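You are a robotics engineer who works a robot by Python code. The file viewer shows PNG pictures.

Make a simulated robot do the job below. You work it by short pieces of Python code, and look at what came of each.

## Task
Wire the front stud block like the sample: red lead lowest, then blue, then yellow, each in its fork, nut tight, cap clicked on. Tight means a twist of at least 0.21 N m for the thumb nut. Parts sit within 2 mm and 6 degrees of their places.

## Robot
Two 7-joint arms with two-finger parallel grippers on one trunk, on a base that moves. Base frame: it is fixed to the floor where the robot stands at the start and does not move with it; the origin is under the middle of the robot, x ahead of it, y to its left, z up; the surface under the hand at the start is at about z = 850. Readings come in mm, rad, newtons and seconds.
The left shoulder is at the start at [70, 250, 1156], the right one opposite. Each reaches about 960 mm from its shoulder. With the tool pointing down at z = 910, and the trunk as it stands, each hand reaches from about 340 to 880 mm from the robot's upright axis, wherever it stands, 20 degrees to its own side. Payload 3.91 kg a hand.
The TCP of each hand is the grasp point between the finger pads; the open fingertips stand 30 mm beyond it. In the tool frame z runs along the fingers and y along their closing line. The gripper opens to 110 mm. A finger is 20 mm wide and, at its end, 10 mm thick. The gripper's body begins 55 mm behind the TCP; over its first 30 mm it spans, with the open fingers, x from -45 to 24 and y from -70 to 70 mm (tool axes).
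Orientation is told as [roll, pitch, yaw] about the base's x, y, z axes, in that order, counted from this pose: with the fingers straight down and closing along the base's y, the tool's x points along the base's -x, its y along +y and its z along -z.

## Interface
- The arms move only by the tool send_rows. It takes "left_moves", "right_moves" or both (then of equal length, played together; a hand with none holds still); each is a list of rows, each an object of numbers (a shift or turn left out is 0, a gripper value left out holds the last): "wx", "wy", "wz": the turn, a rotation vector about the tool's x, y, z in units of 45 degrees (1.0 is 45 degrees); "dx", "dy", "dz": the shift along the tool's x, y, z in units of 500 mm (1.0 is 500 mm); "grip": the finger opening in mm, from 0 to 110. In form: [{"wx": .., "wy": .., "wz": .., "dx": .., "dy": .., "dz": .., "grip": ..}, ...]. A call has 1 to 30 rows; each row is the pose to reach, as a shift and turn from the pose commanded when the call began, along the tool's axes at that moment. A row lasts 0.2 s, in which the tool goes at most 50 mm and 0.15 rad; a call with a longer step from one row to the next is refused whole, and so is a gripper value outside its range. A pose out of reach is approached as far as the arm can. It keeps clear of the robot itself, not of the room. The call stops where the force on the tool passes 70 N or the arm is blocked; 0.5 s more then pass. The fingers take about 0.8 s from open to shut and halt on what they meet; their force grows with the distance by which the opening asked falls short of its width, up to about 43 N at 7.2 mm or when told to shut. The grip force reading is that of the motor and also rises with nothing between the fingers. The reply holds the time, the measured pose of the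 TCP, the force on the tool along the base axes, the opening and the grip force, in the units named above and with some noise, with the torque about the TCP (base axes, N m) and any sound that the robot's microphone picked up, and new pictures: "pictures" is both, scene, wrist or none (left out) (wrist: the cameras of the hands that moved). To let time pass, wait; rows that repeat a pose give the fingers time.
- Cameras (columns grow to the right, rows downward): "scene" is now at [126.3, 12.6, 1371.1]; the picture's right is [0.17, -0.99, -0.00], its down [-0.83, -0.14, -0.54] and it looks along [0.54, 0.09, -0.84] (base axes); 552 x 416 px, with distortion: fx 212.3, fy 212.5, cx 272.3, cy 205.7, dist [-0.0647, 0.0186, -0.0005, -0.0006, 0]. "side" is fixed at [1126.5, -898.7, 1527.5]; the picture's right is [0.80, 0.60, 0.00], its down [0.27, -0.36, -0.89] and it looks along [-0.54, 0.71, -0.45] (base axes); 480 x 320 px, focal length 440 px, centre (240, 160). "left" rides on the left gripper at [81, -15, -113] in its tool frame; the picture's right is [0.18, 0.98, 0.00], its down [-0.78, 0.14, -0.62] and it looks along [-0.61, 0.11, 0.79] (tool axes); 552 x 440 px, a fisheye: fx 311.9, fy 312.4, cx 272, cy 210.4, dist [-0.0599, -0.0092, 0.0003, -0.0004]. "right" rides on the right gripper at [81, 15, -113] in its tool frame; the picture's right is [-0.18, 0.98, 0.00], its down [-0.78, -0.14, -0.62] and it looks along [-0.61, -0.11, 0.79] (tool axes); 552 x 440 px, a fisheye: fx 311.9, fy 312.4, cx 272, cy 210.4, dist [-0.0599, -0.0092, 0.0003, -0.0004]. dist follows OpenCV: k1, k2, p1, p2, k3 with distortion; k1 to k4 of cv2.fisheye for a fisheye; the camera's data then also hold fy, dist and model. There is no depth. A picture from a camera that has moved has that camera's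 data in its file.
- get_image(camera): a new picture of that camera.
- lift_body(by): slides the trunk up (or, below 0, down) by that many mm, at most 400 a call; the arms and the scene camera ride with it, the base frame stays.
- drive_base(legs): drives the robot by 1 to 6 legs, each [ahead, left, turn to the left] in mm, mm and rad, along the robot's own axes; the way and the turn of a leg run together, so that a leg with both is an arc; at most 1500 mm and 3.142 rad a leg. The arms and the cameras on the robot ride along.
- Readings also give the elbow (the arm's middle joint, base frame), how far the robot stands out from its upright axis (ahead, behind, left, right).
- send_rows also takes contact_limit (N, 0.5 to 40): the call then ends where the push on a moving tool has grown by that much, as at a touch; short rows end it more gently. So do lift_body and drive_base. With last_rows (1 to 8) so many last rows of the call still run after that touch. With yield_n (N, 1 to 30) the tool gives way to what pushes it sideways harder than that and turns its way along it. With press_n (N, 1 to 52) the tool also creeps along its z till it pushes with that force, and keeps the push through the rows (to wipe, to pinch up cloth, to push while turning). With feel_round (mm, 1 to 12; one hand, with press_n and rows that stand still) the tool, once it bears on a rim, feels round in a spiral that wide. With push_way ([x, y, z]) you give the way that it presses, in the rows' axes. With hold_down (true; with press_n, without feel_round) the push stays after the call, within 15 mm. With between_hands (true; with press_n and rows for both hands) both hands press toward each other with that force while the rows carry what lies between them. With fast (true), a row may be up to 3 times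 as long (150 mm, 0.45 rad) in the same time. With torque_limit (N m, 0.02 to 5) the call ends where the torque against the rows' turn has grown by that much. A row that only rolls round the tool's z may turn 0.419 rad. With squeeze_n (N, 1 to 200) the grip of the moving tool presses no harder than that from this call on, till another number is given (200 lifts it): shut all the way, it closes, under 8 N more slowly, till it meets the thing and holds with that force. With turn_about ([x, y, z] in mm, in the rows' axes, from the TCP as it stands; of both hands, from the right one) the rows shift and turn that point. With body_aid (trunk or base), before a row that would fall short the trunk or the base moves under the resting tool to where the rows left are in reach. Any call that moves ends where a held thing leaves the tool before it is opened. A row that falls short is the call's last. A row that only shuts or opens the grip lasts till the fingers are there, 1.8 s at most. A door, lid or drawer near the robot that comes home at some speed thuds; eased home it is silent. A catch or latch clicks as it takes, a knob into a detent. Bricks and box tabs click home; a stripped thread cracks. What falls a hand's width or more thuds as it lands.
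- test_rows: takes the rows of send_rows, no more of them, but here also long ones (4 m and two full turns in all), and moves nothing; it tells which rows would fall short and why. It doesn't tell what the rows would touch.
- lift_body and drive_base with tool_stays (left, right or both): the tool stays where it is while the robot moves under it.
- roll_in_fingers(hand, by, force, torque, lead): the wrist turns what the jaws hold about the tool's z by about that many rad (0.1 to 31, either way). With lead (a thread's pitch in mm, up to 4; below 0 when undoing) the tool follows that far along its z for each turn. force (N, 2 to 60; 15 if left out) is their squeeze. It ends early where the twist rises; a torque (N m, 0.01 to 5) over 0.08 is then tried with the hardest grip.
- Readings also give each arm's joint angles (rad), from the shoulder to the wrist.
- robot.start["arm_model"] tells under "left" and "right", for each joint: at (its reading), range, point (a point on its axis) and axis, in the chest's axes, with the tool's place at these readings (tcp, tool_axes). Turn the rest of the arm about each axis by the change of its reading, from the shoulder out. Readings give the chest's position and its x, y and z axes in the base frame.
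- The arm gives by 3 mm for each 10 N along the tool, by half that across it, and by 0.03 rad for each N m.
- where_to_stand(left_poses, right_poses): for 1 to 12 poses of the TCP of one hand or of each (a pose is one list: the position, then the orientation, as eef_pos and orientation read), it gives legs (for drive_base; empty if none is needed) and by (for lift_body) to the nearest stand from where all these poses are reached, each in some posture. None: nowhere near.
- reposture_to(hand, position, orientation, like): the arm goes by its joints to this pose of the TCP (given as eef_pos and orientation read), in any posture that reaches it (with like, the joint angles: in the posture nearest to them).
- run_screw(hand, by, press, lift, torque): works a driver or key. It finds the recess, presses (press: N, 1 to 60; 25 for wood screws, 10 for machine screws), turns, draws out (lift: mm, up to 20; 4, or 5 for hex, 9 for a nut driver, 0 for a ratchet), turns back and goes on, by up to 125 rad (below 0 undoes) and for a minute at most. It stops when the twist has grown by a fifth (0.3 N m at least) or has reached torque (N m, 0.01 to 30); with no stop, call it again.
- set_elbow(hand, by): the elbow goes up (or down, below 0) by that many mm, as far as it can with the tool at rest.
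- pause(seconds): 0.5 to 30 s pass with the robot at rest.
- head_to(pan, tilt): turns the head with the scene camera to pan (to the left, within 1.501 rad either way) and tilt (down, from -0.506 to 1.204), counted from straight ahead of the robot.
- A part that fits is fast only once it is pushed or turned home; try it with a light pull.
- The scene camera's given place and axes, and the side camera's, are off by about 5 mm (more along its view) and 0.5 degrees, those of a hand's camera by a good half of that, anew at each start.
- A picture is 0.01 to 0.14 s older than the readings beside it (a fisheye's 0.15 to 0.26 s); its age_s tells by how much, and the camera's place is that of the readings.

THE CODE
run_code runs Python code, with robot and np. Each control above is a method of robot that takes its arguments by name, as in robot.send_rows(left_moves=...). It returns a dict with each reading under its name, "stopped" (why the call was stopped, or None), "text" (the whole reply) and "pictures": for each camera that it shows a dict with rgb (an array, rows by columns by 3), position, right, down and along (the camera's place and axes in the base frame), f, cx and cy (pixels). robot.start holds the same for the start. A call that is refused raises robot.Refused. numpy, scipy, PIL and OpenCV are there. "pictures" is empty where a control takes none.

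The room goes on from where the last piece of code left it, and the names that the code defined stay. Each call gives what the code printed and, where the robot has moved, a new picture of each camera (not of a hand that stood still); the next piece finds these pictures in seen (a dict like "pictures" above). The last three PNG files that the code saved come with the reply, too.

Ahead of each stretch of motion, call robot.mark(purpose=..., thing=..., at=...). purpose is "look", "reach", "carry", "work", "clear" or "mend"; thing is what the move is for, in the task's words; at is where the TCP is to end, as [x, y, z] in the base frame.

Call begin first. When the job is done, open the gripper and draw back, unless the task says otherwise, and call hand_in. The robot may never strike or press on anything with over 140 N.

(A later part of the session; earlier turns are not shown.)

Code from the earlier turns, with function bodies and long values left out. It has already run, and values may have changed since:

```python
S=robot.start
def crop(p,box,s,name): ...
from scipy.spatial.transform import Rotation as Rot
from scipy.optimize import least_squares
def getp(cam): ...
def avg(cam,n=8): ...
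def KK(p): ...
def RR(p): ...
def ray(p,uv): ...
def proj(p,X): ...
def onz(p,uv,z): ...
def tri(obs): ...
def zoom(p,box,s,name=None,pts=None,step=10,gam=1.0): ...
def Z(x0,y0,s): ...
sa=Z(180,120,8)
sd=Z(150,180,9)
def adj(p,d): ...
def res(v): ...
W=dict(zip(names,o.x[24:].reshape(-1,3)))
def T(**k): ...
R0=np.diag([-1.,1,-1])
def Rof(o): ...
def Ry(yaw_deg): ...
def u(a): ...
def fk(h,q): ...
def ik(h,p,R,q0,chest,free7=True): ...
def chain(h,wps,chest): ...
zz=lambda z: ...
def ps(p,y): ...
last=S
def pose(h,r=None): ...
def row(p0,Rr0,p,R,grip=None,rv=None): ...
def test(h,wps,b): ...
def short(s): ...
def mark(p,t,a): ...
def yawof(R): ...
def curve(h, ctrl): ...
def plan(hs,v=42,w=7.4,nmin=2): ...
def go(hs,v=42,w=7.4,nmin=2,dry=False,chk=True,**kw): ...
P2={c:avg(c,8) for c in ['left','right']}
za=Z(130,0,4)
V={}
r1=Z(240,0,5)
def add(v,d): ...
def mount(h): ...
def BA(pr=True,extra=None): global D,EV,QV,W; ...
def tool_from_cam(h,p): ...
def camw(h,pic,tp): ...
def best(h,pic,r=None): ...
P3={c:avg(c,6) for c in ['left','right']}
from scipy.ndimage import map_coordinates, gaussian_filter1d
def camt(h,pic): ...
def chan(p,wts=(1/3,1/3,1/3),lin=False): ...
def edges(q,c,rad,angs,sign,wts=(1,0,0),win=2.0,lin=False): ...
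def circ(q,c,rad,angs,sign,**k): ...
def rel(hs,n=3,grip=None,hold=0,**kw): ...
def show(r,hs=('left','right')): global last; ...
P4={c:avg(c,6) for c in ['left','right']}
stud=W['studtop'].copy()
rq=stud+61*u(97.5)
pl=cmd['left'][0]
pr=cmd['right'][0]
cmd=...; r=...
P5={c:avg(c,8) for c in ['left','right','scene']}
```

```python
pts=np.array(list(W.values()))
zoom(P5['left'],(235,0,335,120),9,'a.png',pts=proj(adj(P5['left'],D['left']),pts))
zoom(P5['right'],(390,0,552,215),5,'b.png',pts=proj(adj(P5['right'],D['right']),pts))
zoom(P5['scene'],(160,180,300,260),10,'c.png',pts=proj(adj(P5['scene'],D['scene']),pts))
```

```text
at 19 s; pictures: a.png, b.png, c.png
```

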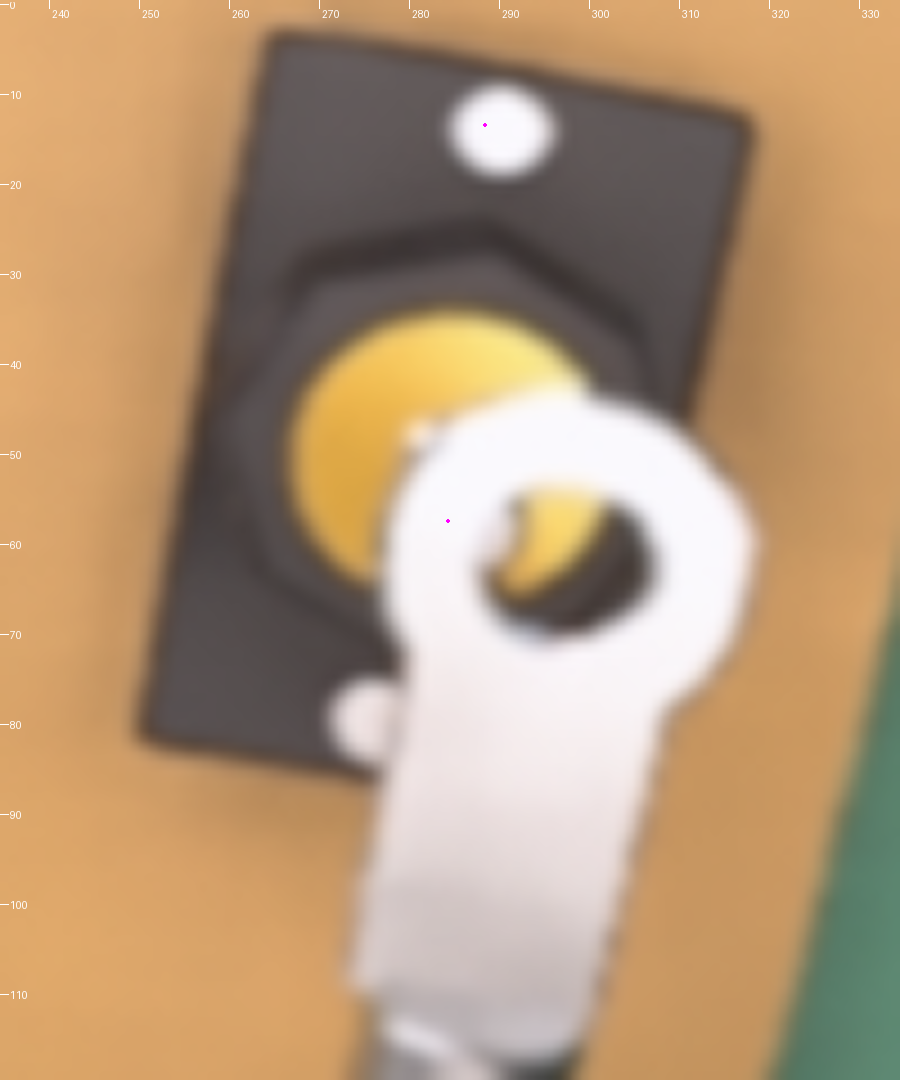

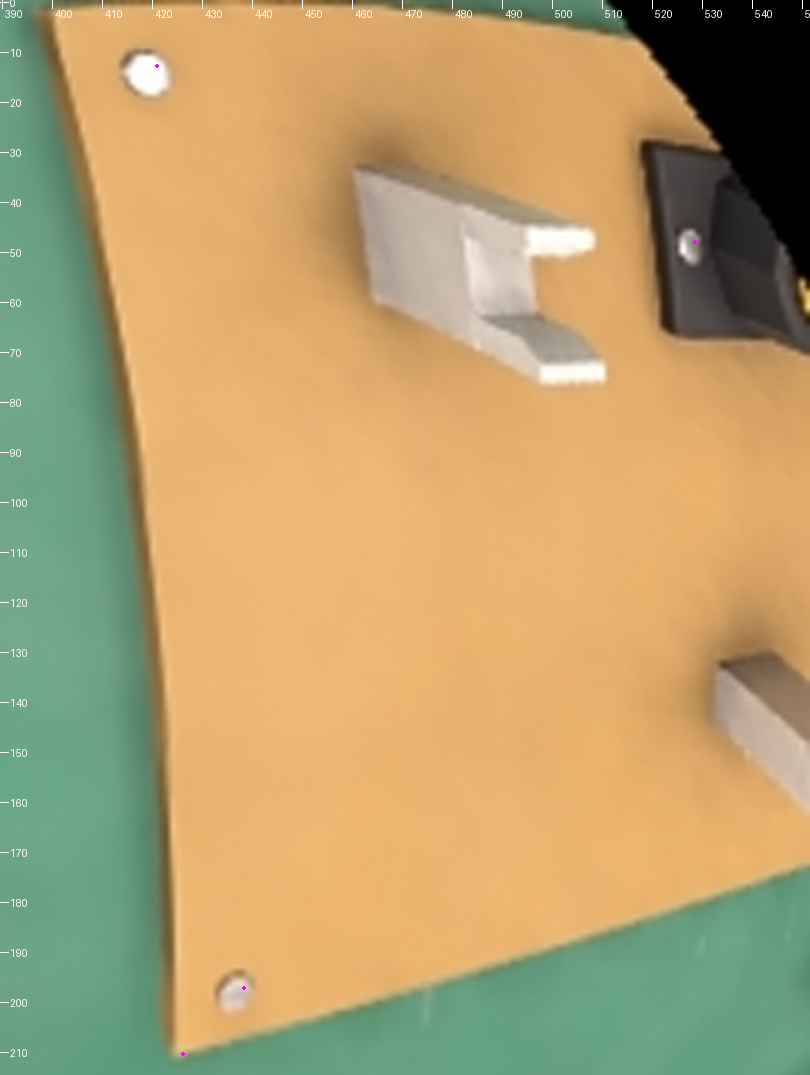

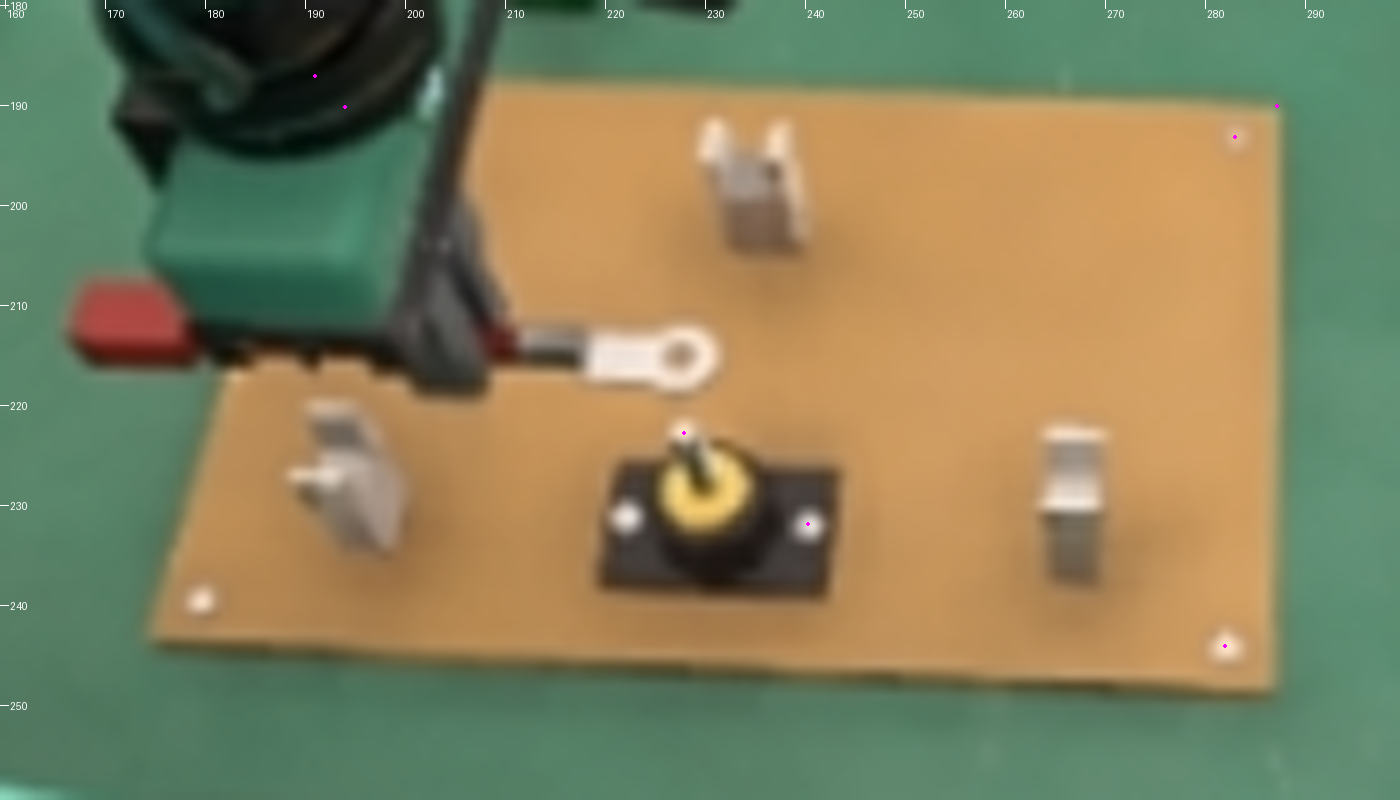

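```python
for c in P5: V[c+'5']=(c,P5[c])
l5=Z(235,0,9); r5=Z(390,0,5); s5=Z(160,180,10); rb=Z(400,0,9)
q=adj(P5['left'],D['left']); YW=(.6,.6,-.2)
c=circ(q,onz(q,l5(445,455),889),13,np.arange(-130,50,5),-1,wts=(1,0,0),lin=True); print('seat',c)
add('left5',{'bsR':l5(503,131),'bsL':l5(374,722),'seat':proj(q,c[0]),'fFL':(110.5,183)})
add('right5',{'fNR':r5(147,74),'fFR':r5(236,992),'bsR':r5(690,246),'fkRn':r5(560,240),'fkRf':r5(572,372)})
add('scene5',{'fNR':s5(1226,646),'fFR':s5(1236,137),'bsR':s5(808,525),'bsL':s5(627,517),'studtop':s5(684,432),'seat':s5(704,489),'fkRn':s5(1072,502),'fkRf':s5(1075,433),'fkLn':s5(316,475),'fkLf':s5(332,407),'fkFl':s5(713,140),'fkFr':s5(779,142)})
add('scene0',{'bsL':sd(574,620),'seat':sd(657,595),'fkRn':sd(1065,621),'fkRf':sd(1068,538),'fkLn':sd(225,586),'fkLf':sd(247,510),'fkFl':sd(670,200),'fkFr':sd(745,202)})
add('right1',{'seat':r1(1374,110),'fkRn':r1(1201,72),'fkRf':r1(1211,132),'fkFl':r1(1456,396),'fkFr':r1(1426,399)})
add('side0',{'fkRn':sa(252,266),'fkRf':sa(298,279),'fkLn':sa(524,87),'fkLf':sa(565,95)})
add('right0',{'fkRf':rb(367,102),'fkFl':rb(1050,727),'fkFr':rb(962,733)})
BA(extra=lambda X:np.array([(X[k][2]-852)/1.5 for k in('rring','yring','gring','bring')]))
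q=camt('left',P5['left']); c=onz(q,(298,62),30)
print(circ(q,c,9.3,np.arange(-120,121,5),-1,wts=(0,0,1),lin=True),circ(q,c,4.6,np.arange(-120,121,5),1,wts=(0,0,1),lin=True))
q=camt('left',P4['left'])
print(circ(q,c,9.3,np.arange(-120,121,5),-1,lin=True),circ(q,c,4.6,np.arange(-120,121,5),1,lin=True))
q=camt('right',P5['right']); c=onz(q,(244,53),31)
print(circ(q,c,9.3,np.arange(-120,121,5),-1,lin=True),circ(q,c,4.6,np.arange(-120,121,5),1,lin=True))
```

```text
seat (array([291.97, 166.14, 889.  ]), np.float64(12.276), np.float64(0.05))
w 9.454695881899088
scene [ 0.04  0.12 -6.6 ] [-0.57 -0.04  0.01]
side [-0.13  3.11  7.43] [-0.09  0.11 -0.24]
left [-1.2  -1.32 -2.68] [ 0.11  0.04 -0.19]
right [ 1.14 -2.52  1.37] [ 0.14 -0.09 -0.14]
scene0 [ 0.05 -0.02 -0.03] [-0.01  0.01  0.01]
left0 [ 0.12  0.25 -0.65] [-0.02 -0.02  0.04]
right0 [-0.32  0.82 -0.08] [-0.1  -0.03 -0.01]
side0 [-0.  0.  0.] [-0.  0. -0.]
scene1 [-0.03 -0.   -0.01] [ 0.01 -0.01 -0.  ]
left1 [ 0.1  -0.31  0.22] [ 0.02  0.02 -0.07]
right1 [ 0.04 -0.67  0.44] [ 0.08 -0.06 -0.01]
left2 [ 0.02  0.05 -0.52] [-0.    0.06 -0.04]
right2 [ 0. -0. -0.] [ 0.  0. -0.]
left5 [-0.47 -0.42 -0.1 ] [ 0.05 -0.05  0.01]
right5 [ 0.49 -0.23 -0.89] [ 0.04  0.07 -0.  ]
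scene5 [-0.02  0.03  0.01] [-0. -0. -0.]
fFR [471.64  28.1  857.65] [0.19 0.2  0.19 0.23 0.13 0.16 0.07 0.06 0.02]
fFL [430.04 344.65 857.56] [0.21 0.19 0.11 0.05 0.24 0.18 0.17]
fNR [282.32   2.98 857.94] [0.03 0.14 0.18 0.09 0.04]
sNR [598.1   44.94 857.79] [0.21 0.18 0.09 0.17 0.28]
sNL [555.76 360.7  858.02] [0.08 0.22 0.24 0.14 0.04]
sFR [787.05  69.55 857.55] [0.08 0.21 0.16]
nut [576.35 -64.22 863.77] [0.08 0.1  0.06 0.07 0.09 0.3  0.15]
cap [ 596.09 -225.74  857.53] [0.11 0.08 0.13 0.23 0.17 0.21 0.16 0.31]
yring [382.56 504.12 851.52] [0.22 0.31 0.29 0.26 0.05]
gring [485.3  435.4  851.78] [0.15 0.15 0.11 0.2 ]
rring [ 772.6  -197.15  851.14] [0.37 0.04 0.31 0.18 0.45 0.42 0.15]
bring [ 309.91 -288.62  850.33] [0.23 0.27 0.23 0.21 0.22]
studtop [293.26 165.47 922.83] [0.15 0.35 0.11 0.33 0.08 0.15]
bsR [296.92 137.   864.47] [0.08 0.23 0.06 0.11 0.12 0.16 0.13 0.1 ]
ssR [612.57 178.48 864.35] [0.23 0.09 0.25 0.23]
cFR [488.25  15.49 856.76] [0.47 0.33 0.21 0.12 0.23 0.13]
cFL [442.64 361.71 855.82] [0.09 0.22 0.13 0.13]
bsL [289.79 194.6  863.41] [0.01 0.11 0.07]
seat [292.89 165.55 889.08] [0.12 0.24 0.25 0.31]
fkRn [297.02  53.09 910.4 ] [0.09 0.23 0.26 0.15 0.37]
fkRf [318.87  55.95 910.28] [0.09 0.19 0.33 0.29 0.25 0.18]
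fkLn [268.25 274.8  906.07] [0.15 0.18 0.08]
fkLf [289.66 277.19 907.35] [0.38 0.24 0.08]
fkFl [401.44 189.54 914.79] [0.24 0.12 0.18 0.3 ]
fkFr [404.75 168.14 914.24] [0.21 0.13 0.31 0.1 ]
[[ 1.25  0.79 -1.09 -0.23  0.21 -0.33 -0.53 -0.42 -0.36  0.94 -0.55 -0.78  1.29]
 [-0.44  0.13  0.1  -0.23  0.45  0.41 -0.63  0.33 -0.8  -0.03 -0.12  0.64  0.28]]
(array([59.87, -0.33, 30.  ]), np.float64(9.233), np.float64(0.327)) (array([59.69, -0.11, 30.  ]), np.float64(4.501), np.float64(0.33))
(array([59.81, -0.17, 30.  ]), np.float64(9.22), np.float64(0.202)) (array([59.63, -0.17, 30.  ]), np.float64(4.726), np.float64(0.062))
(array([63.81, -0.22, 31.  ]), np.float64(9.259), np.float64(0.108)) (array([63.68, -0.24, 31.  ]), np.float64(4.744), np.float64(0.157))
at 19 s; pictures: none, as the robot has not moved
```

```python
stud=np.array([293.0,165.5,0])
def tool_from_true(h,q):
    m=adj(mount(h),D[h]); R=RR(q)@RR(m).T; return q['position']-R@m['position'],R
tp=tool_from_true('left',QV['left5']); print(tp[0],np.degrees(Rot.from_matrix(tp[1]@R0.T).as_euler('xyz')))
cmd['left']=tp
rq=stud-Ry(97.4)@np.array([59.75,-.17,0])
r=go({'left':([(rq+zz(975),97.4),(rq+zz(959.5),97.4)],None)},v=20)
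P6=avg('left',6)
def ringpts(c,rad): return np.array([c+rad*u(a) for a in range(0,360,30)])
q=camw('left',P6,cmd['left'])
zoom(P6,(255,15,340,110),10,'a.png',pts=proj(q,np.r_[ringpts(stud+zz(889),12.3),[stud+zz(922.8)]]))
```

```text
[284.05 218.57 998.64] [-0.06  0.11 97.23]
t 19.8 stopped: None
  left [284.9 225.7 959.7] [ 0.    0.   97.17] F [-0.6, 0.1, -0.6] T [0.0, 0.0, 0.0] gap 10.5 32.1 q [ 1.35  1.11 -1.66  2.41 -1.86  1.45 -0.12]
at 20 s; pictures: scene, left, side, a.png
```

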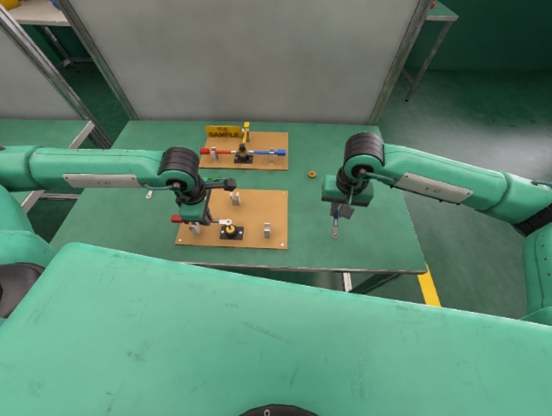

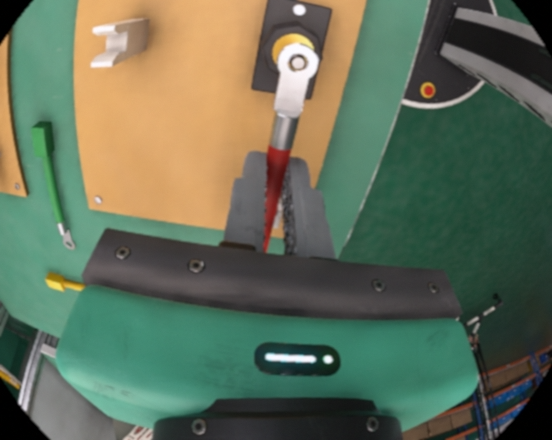

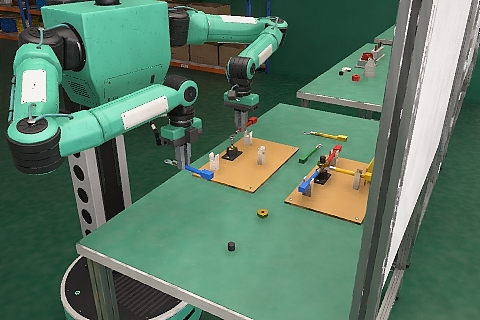

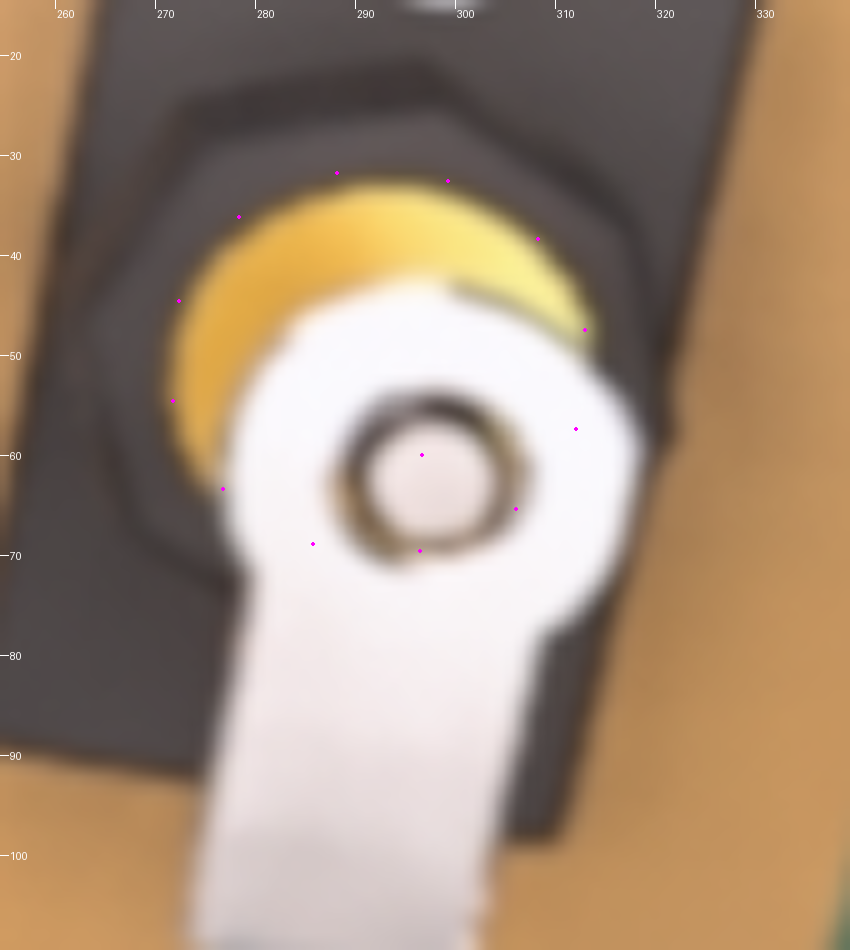

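```python
q=camw('left',P6,cmd['left'])
t=circ(q,onz(q,(297.7,62.5),922.8),3,np.arange(0,360,10),-1,wts=(0,0,1),win=1,lin=True); print('tip',t)
s=circ(q,stud+zz(889),12.3,np.arange(-145,30,5),-1,wts=(1,0,0),lin=True); print('seat',s)
b=circ(q,W['bsR'],4.3,np.arange(0,360,10),-1,lin=True); print('screw',b,W['bsR'])
print('ring',cmd['left'][0]+cmd['left'][1]@[59.75,-.17,30])
V['left6']=('left',P6); add('left6',{'studtop':proj(q,t[0]),'seat':proj(q,s[0]),'bsR':proj(q,b[0])})
zoom(P6,(60,0,340,260),5,'a.png',pts=proj(q,np.array(list(W.values()))),step=20)
```

```text
tip (array([292.08, 166.61, 922.8 ]), np.float64(2.747), np.float64(0.056))
seat (array([292.17, 166.63, 889.  ]), np.float64(12.262), np.float64(0.067))
screw (array([296.12, 138.41, 864.47]), np.float64(3.765), np.float64(0.046)) [296.92 137.   864.47]
ring [293.  165.5 929.5]
at 20 s; pictures: a.png
```

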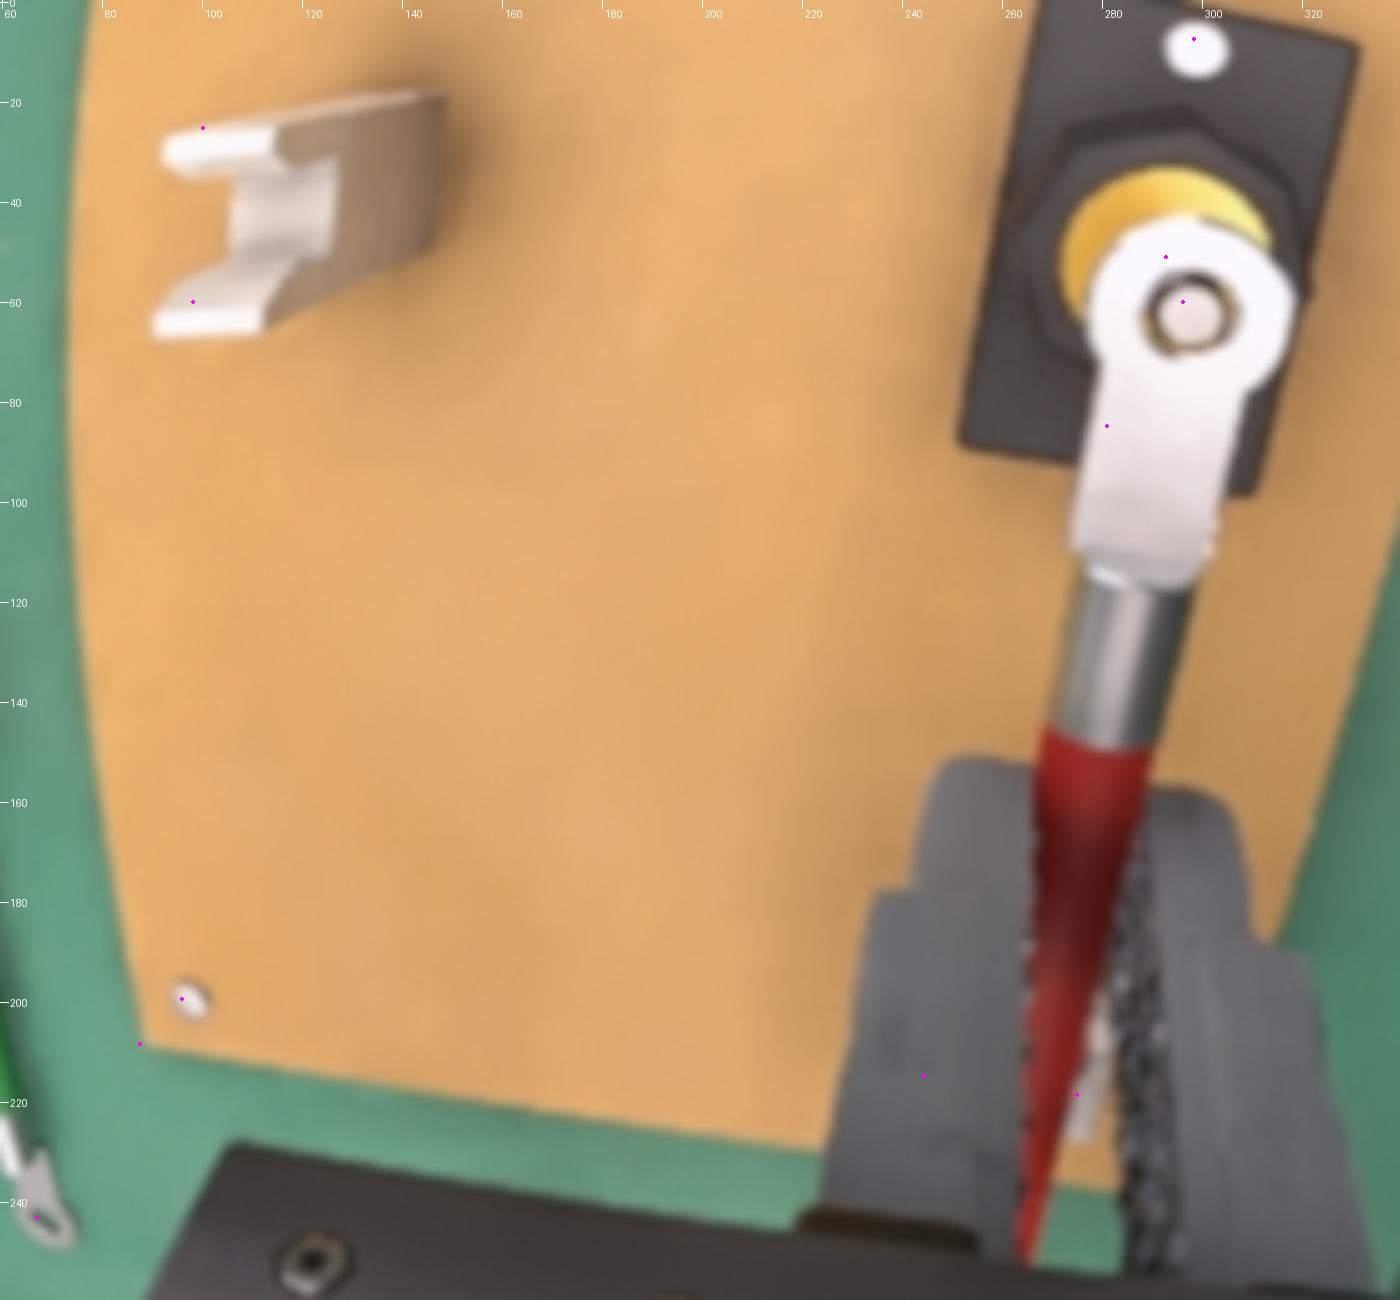

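```python
def steps(h,ds,grip=None,**kw):
    p0,R=cmd[h] or pose(h)
    r=robot.send_rows(**{h+'_moves':[row(p0,R,p0+np.array(d,float),R,grip) for d in ds]},**kw)
    cmd[h]=None if r['stopped'] else (p0+np.array(ds[-1],float),R)
    show(r,[h]); return r
r=steps('left',[[-.9,1.1,-z] for z in [.5,1.5,3,4.5,6,8,10,13,17,21,25,29,32,34]],contact_limit=2.5)
P7=avg('left',6); q=camw('left',P7,cmd['left'] or pose('left'))
zoom(P7,(245,15,345,125),8,'a.png',pts=proj(q,np.r_[ringpts(s[0],12.3),[t[0]]]))
zoom(avg('scene',4),(160,190,260,250),10,'b.png')
```

```text
t 22.8 stopped: None
  left [284.3 227.4 926.6] [ 0.    0.   97.17] F [0.0, -0.6, -1.2] T [-0.01, 0.04, 0.01] gap 10.5 32.3 q [ 1.28  1.1  -1.7   2.38 -1.95  1.41 -0.12]
at 23 s; pictures: scene, left, side, a.png, b.png
```

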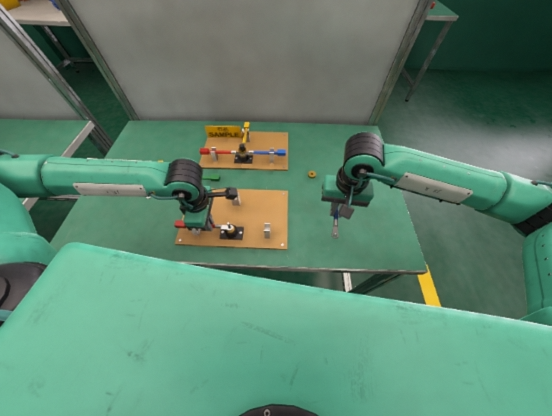

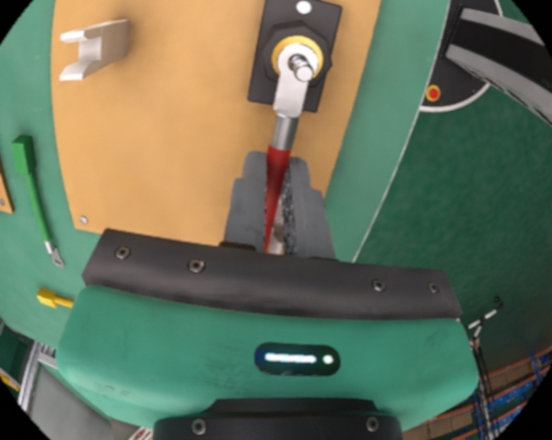

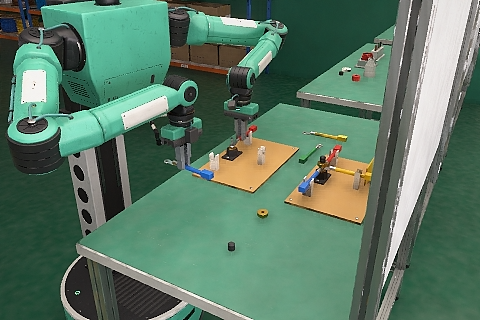

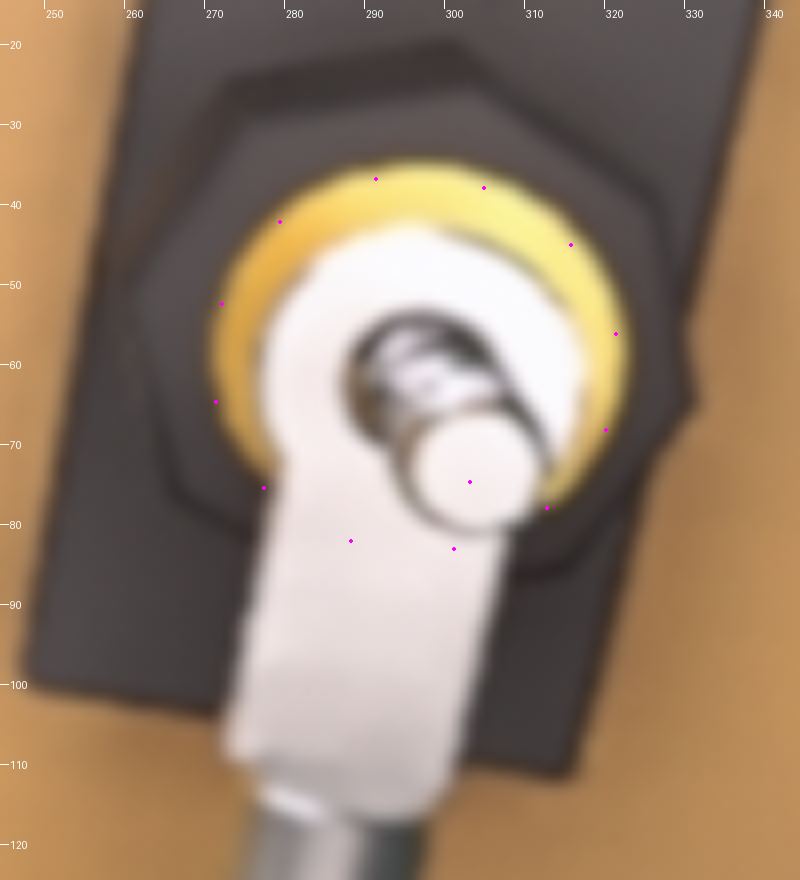

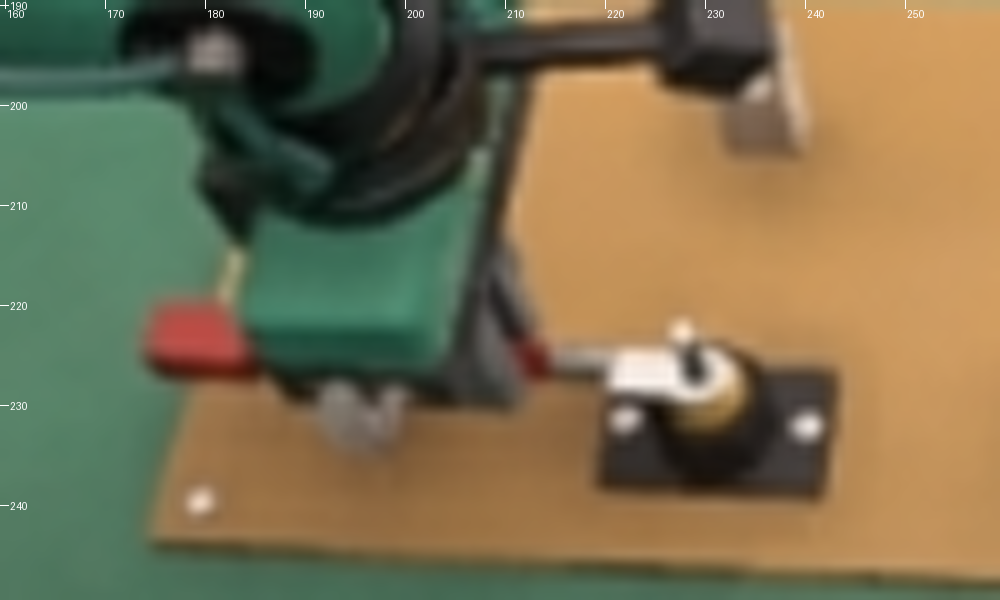

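```python
r=steps('left',[[-.2,-.2,-z] for z in np.arange(1,8.5,.8)],contact_limit=2.5)
P8=avg('left',6); print(tool_from_cam('left',P8)[0])
zoom(P8,(245,15,345,125),8,'a.png')
zoom(avg('side',4),(200,105,290,175),10,'b.png')
```

```text
t 24.8 stopped: stopped in row 7 (left hand): the force on the tool changed by as much as was asked; the commanded pose now lies on the row's line, as far along as the tool got
  left [284.2 227.2 920.9] [ 0.    0.   97.17] F [-1.0, 0.4, -0.5] T [-0.03, 0.02, -0.01] gap 10.5 32.0 q [ 1.27  1.1  -1.7   2.37 -1.96  1.4  -0.12]
   stopped in row 7 (left hand) : the force on the tool changed by as much as was asked; the commanded pose now lies on the row's line, as far along as the tool got
[282.82 228.69 920.86]
at 25 s; pictures: scene, left, side, a.png, b.png
```

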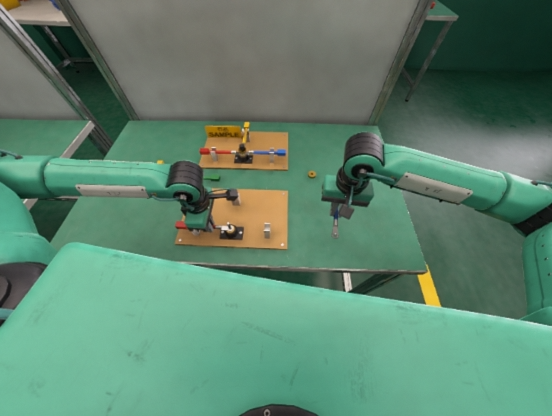

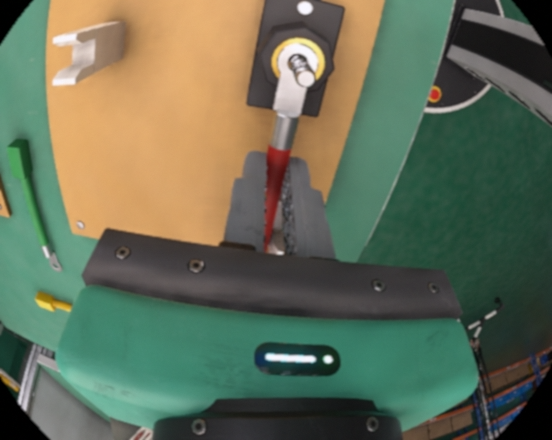

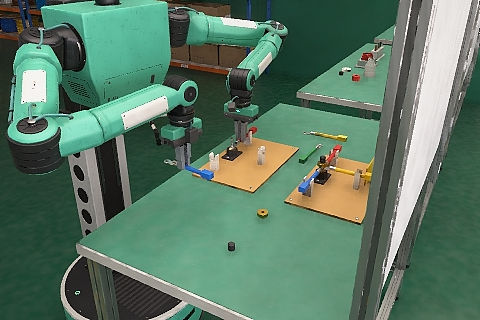

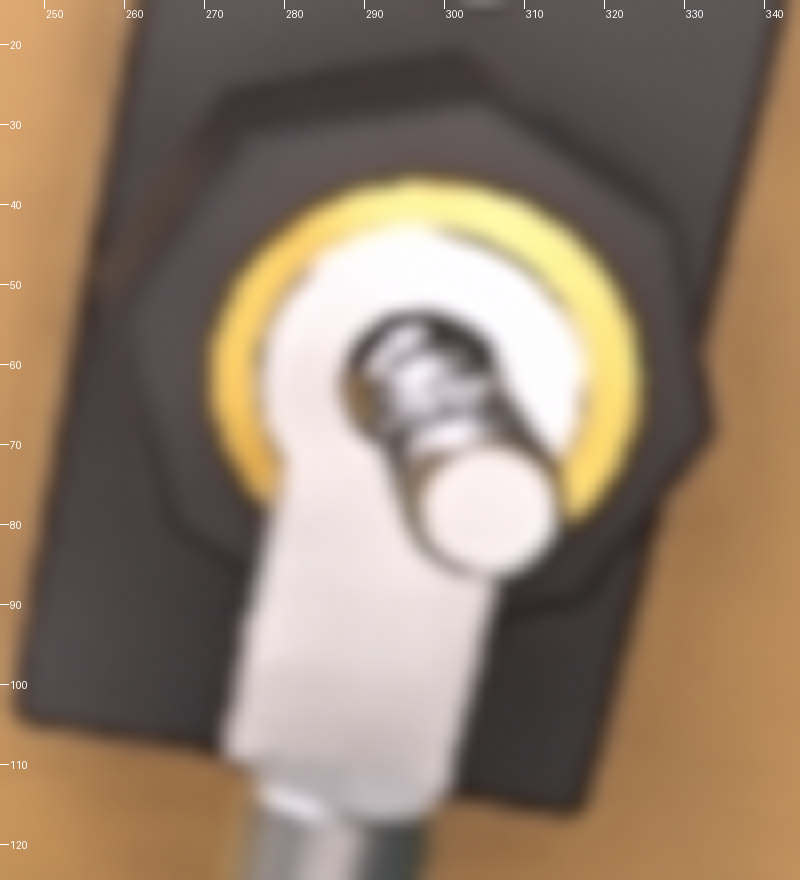

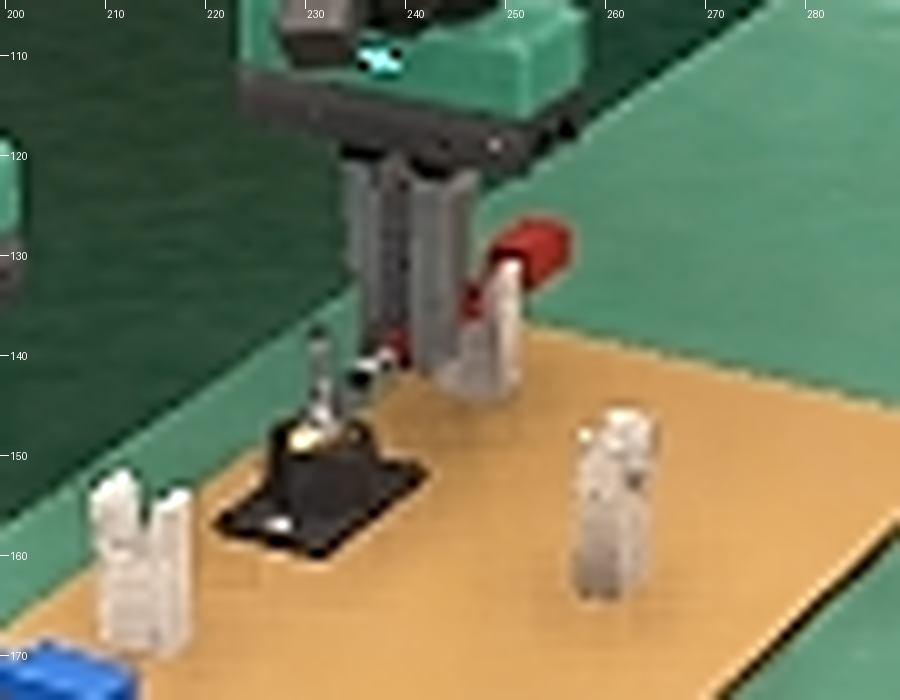

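```python
cmd['left']=(np.array([284.3,226.9,920.9]),Ry(97.25))
mark('clear','red lead',cmd['left'][0]+zz(60))
r=steps('left',[[0,0,0]],grip=38)
P9=avg('left',4); zoom(P9,(205,15,365,260),4,'a.png')
yy=8.8; yp=W['yring']+61*u(yy); yp[2]=882
tp=tool_from_true('right',QV['right5']); cmd['right']=tp; print(tp[0])
bq=stud-Ry(-82.5)@np.array([63.75,-.23,0])
pl=cmd['left'][0]
A={'left':([(pl+zz(90),97.25),(yp+[0,-30,130],15),(yp+zz(45),yy)],None),'right':([([335,-40,1005],-45),(bq+zz(1005),-82.5),(bq+zz(980),-82.5)],None)}
out,end=plan(A,v=38)
for a,b in list(zip(out['left_moves'],out['right_moves']))[::2]:
    f=lambda h,x:cmd[h][0]+cmd[h][1]@np.array([x['dx'],x['dy'],x['dz']])*500
    print(f('left',a),f('right',b))
go(A,v=38,dry=True)
```

```text
t 25.4 stopped: None
  left [284.2 227.7 921.1] [ 0.11  0.11 97.17] F [-0.7, 0.8, -1.0] T [-0.02, -0.01, -0.02] gap 38.5 0.0 q [ 1.27  1.1  -1.7   2.37 -1.96  1.4  -0.13]
   left_mean force : [0.29, -0.1, 0.31]
   right_mean force : [0.33, -0.07, -0.56]
[ 355.44 -129.75  988.44]
[285.23 228.41 939.37] [ 354.03 -123.53  989.58]
[307.62 264.63 992.21] [348.14 -97.75 993.91]
[ 335.52  309.79 1007.79] [341.81 -70.14 997.88]
[ 363.43  354.95 1011.45] [ 334.85  -39.97 1001.33]
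[ 390.91  400.5  1008.55] [ 326.91   -5.76 1003.96]
[417.04 447.24 996.14] [ 317.08   36.23 1004.97]
[439.22 496.12 959.44] [306.01  83.36 999.15]
[442.84 513.45 927.  ] [301.55 102.33 980.  ]
15 rows; every row is in reach
at 25 s; pictures: scene, left, side, a.png
```

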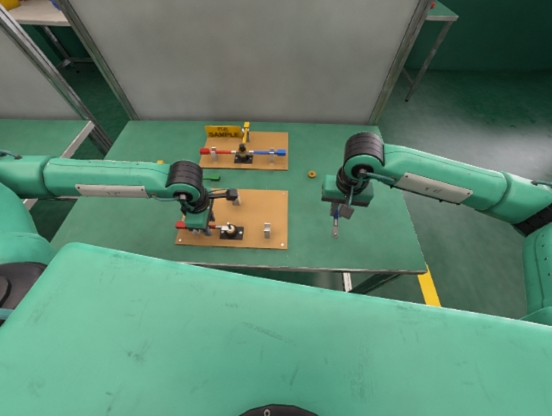

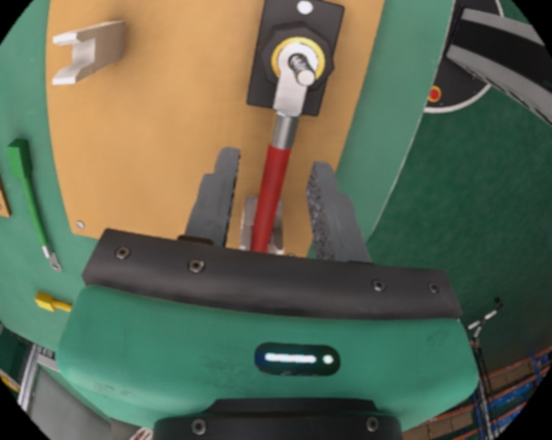

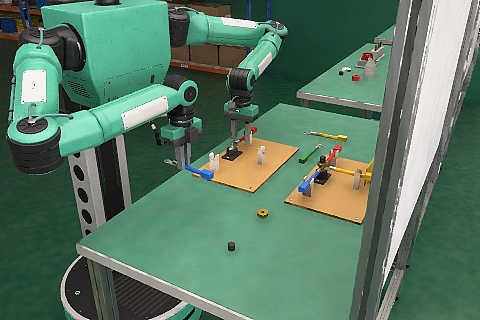

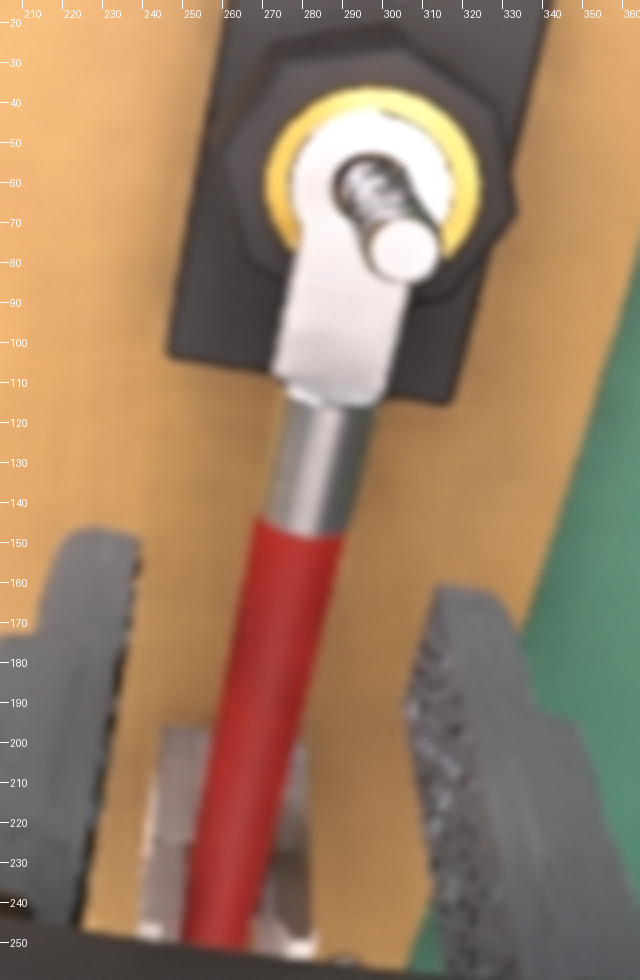

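```python
A['left']=([(pl+zz(30),97.25),(pl+zz(90),97.25),(yp+[0,-30,130],15),(yp+zz(45),yy)],None)
A['right']=([([335,-40,1005],-45),(bq+zz(1005),-82.5),(bq+zz(975),-82.5),(bq+zz(963),-82.5)],None)
mark('carry','blue lead',bq+zz(925))
r=go(A,v=38)
P10={c:avg(c,6) for c in ['left','right']}
q=camw('right',P10['right'],cmd['right'])
zoom(P10['right'],(200,0,300,110),9,'a.png',pts=proj(q,np.r_[ringpts(stud+zz(889),12.3),[stud+zz(922.8)]]))
```

```text
t 29.5 stopped: None
  left [443.7 514.9 927.9] [0.   0.23 9.17] F [0.0, -0.1, 0.0] T [0.01, -0.03, -0.03] gap 38.5 0.0 q [ 1.36  1.32 -1.64  1.64 -1.64  1.3  -2.65]
  right [303.6 101.3 962.8] [ -0.11   0.   -82.28] F [0.4, 0.3, -0.4] T [0.03, 0.0, 0.02] gap 10.5 31.7 q [ 1.26  0.03 -1.54  1.84 -1.87  1.67  0.09]
at 30 s; pictures: scene, right, left, side, a.png
```

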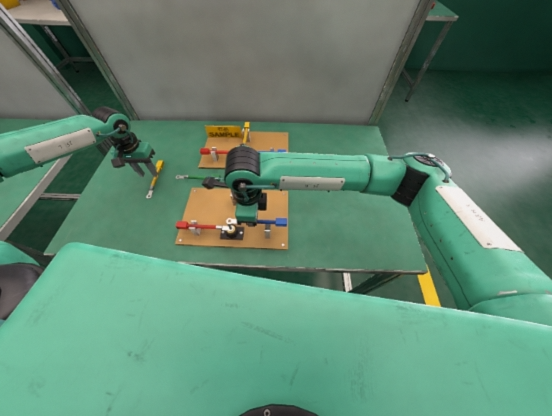

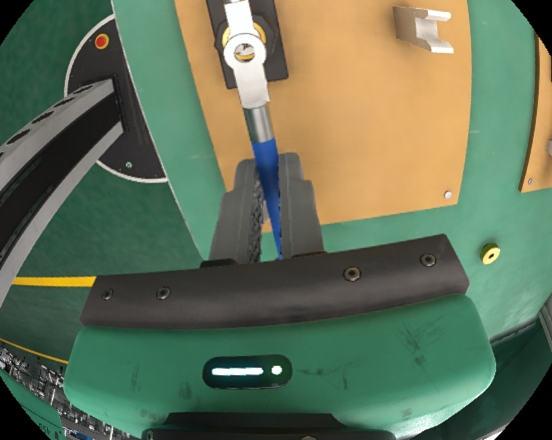

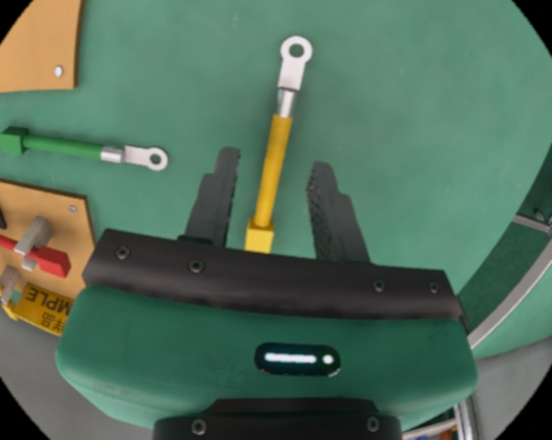

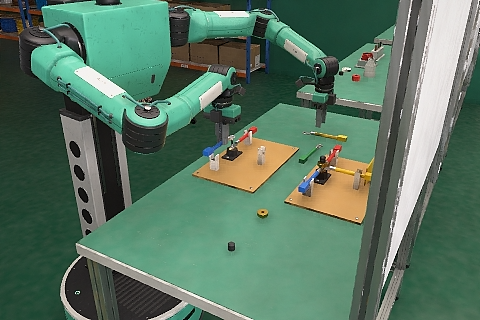

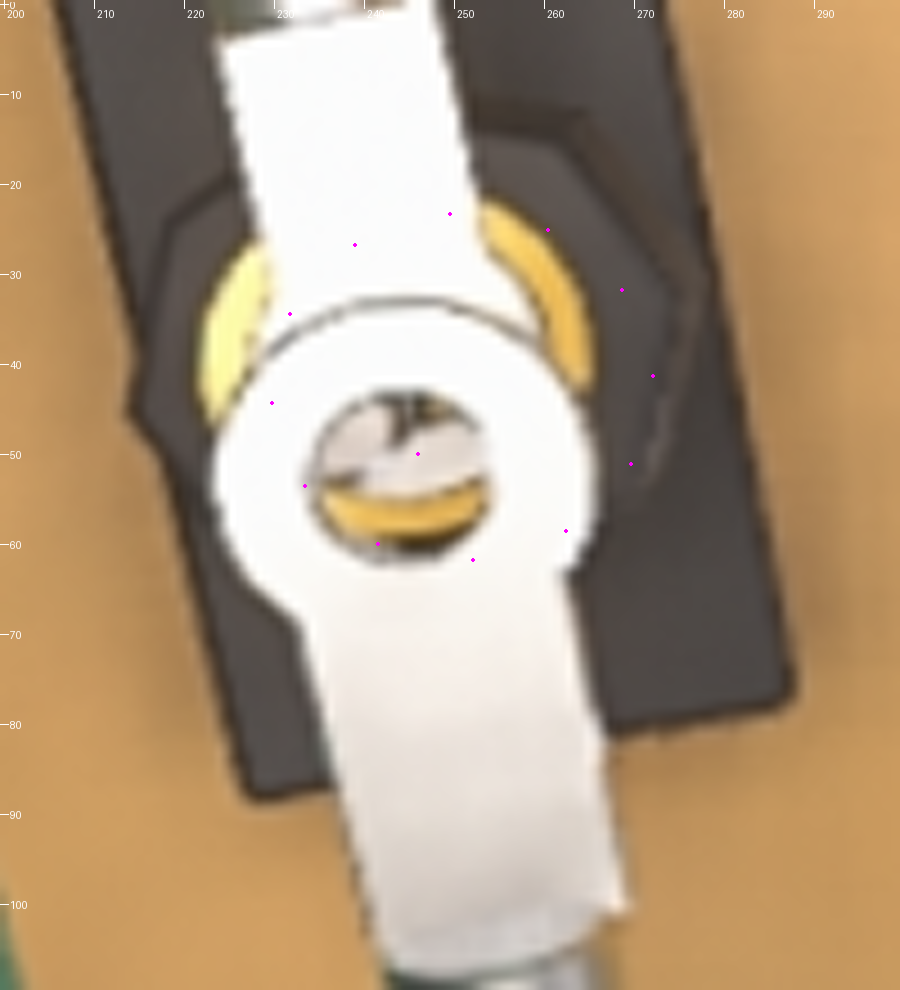

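```python
q=camw('right',P10['right'],cmd['right']); z10=Z(200,0,9)
E=onz(q,[z10(252,243),z10(215,295),z10(199,360),z10(207,415),z10(490,199),z10(545,240),z10(585,310),z10(593,365),z10(400,538),z10(460,528)],889)
o=least_squares(lambda x:np.linalg.norm(E[:,:2]-x[:2],axis=1)-x[2],[290,166,12]); print('seat',o.x,o.fun)
print('tip',onz(q,z10(345,424),922.8))
E=onz(q,[z10(395,410),z10(392,440),z10(372,465),z10(340,473)],922.8)
o2=least_squares(lambda x:np.linalg.norm(E[:,:2]-x[:2],axis=1)-2.8,o.x[:2]); print('tip',o2.x,o2.fun)
print('fFR',onz(q,(448,195),857.65),W['fFR'],'nut',onz(q,(491,255),863.8),W['nut'])
ql=camw('left',P10['left'],cmd['left'])
a=circ(ql,onz(ql,(296,50),852),9.3,np.arange(68,308,5),-1,lin=True); a2=circ(ql,a[0],4.6,np.arange(68,308,5),1,lin=True); print(a,a2)
b=onz(ql,(262.5,222),857); print(np.degrees(np.arctan2(*(b-a[0])[[1,0]])))
zoom(P10['left'],(230,25,330,255),5,'a.png',pts=proj(ql,[a[0]+zz(5)+u(8.8)*k for k in (40,60,80,100,120)]))
zoom(P10['right'],(380,0,552,280),4,'b.png',pts=proj(q,np.array(list(W.values()))+[o.x[0]-293,o.x[1]-165.5,0]))
```

```text
seat [288.85 167.77  12.71] [-0.09 -0.02  0.05  0.06  0.09 -0.01 -0.07  0.04 -0.05  0.02]
tip [289.24 167.56 922.8 ]
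tip [289.16 167.54] [ 0.04 -0.05  0.02  0.01]
fFR [469.09  29.15 857.65] [471.64  28.1  857.65] nut [572.9  -61.23 863.8 ] [576.35 -64.22 863.77]
(array([383.22, 506.51, 852.  ]), np.float64(9.16), np.float64(0.074)) (array([383.22, 506.54, 852.  ]), np.float64(4.755), np.float64(0.043))
9.636731540053615
at 30 s; pictures: a.png, b.png
```

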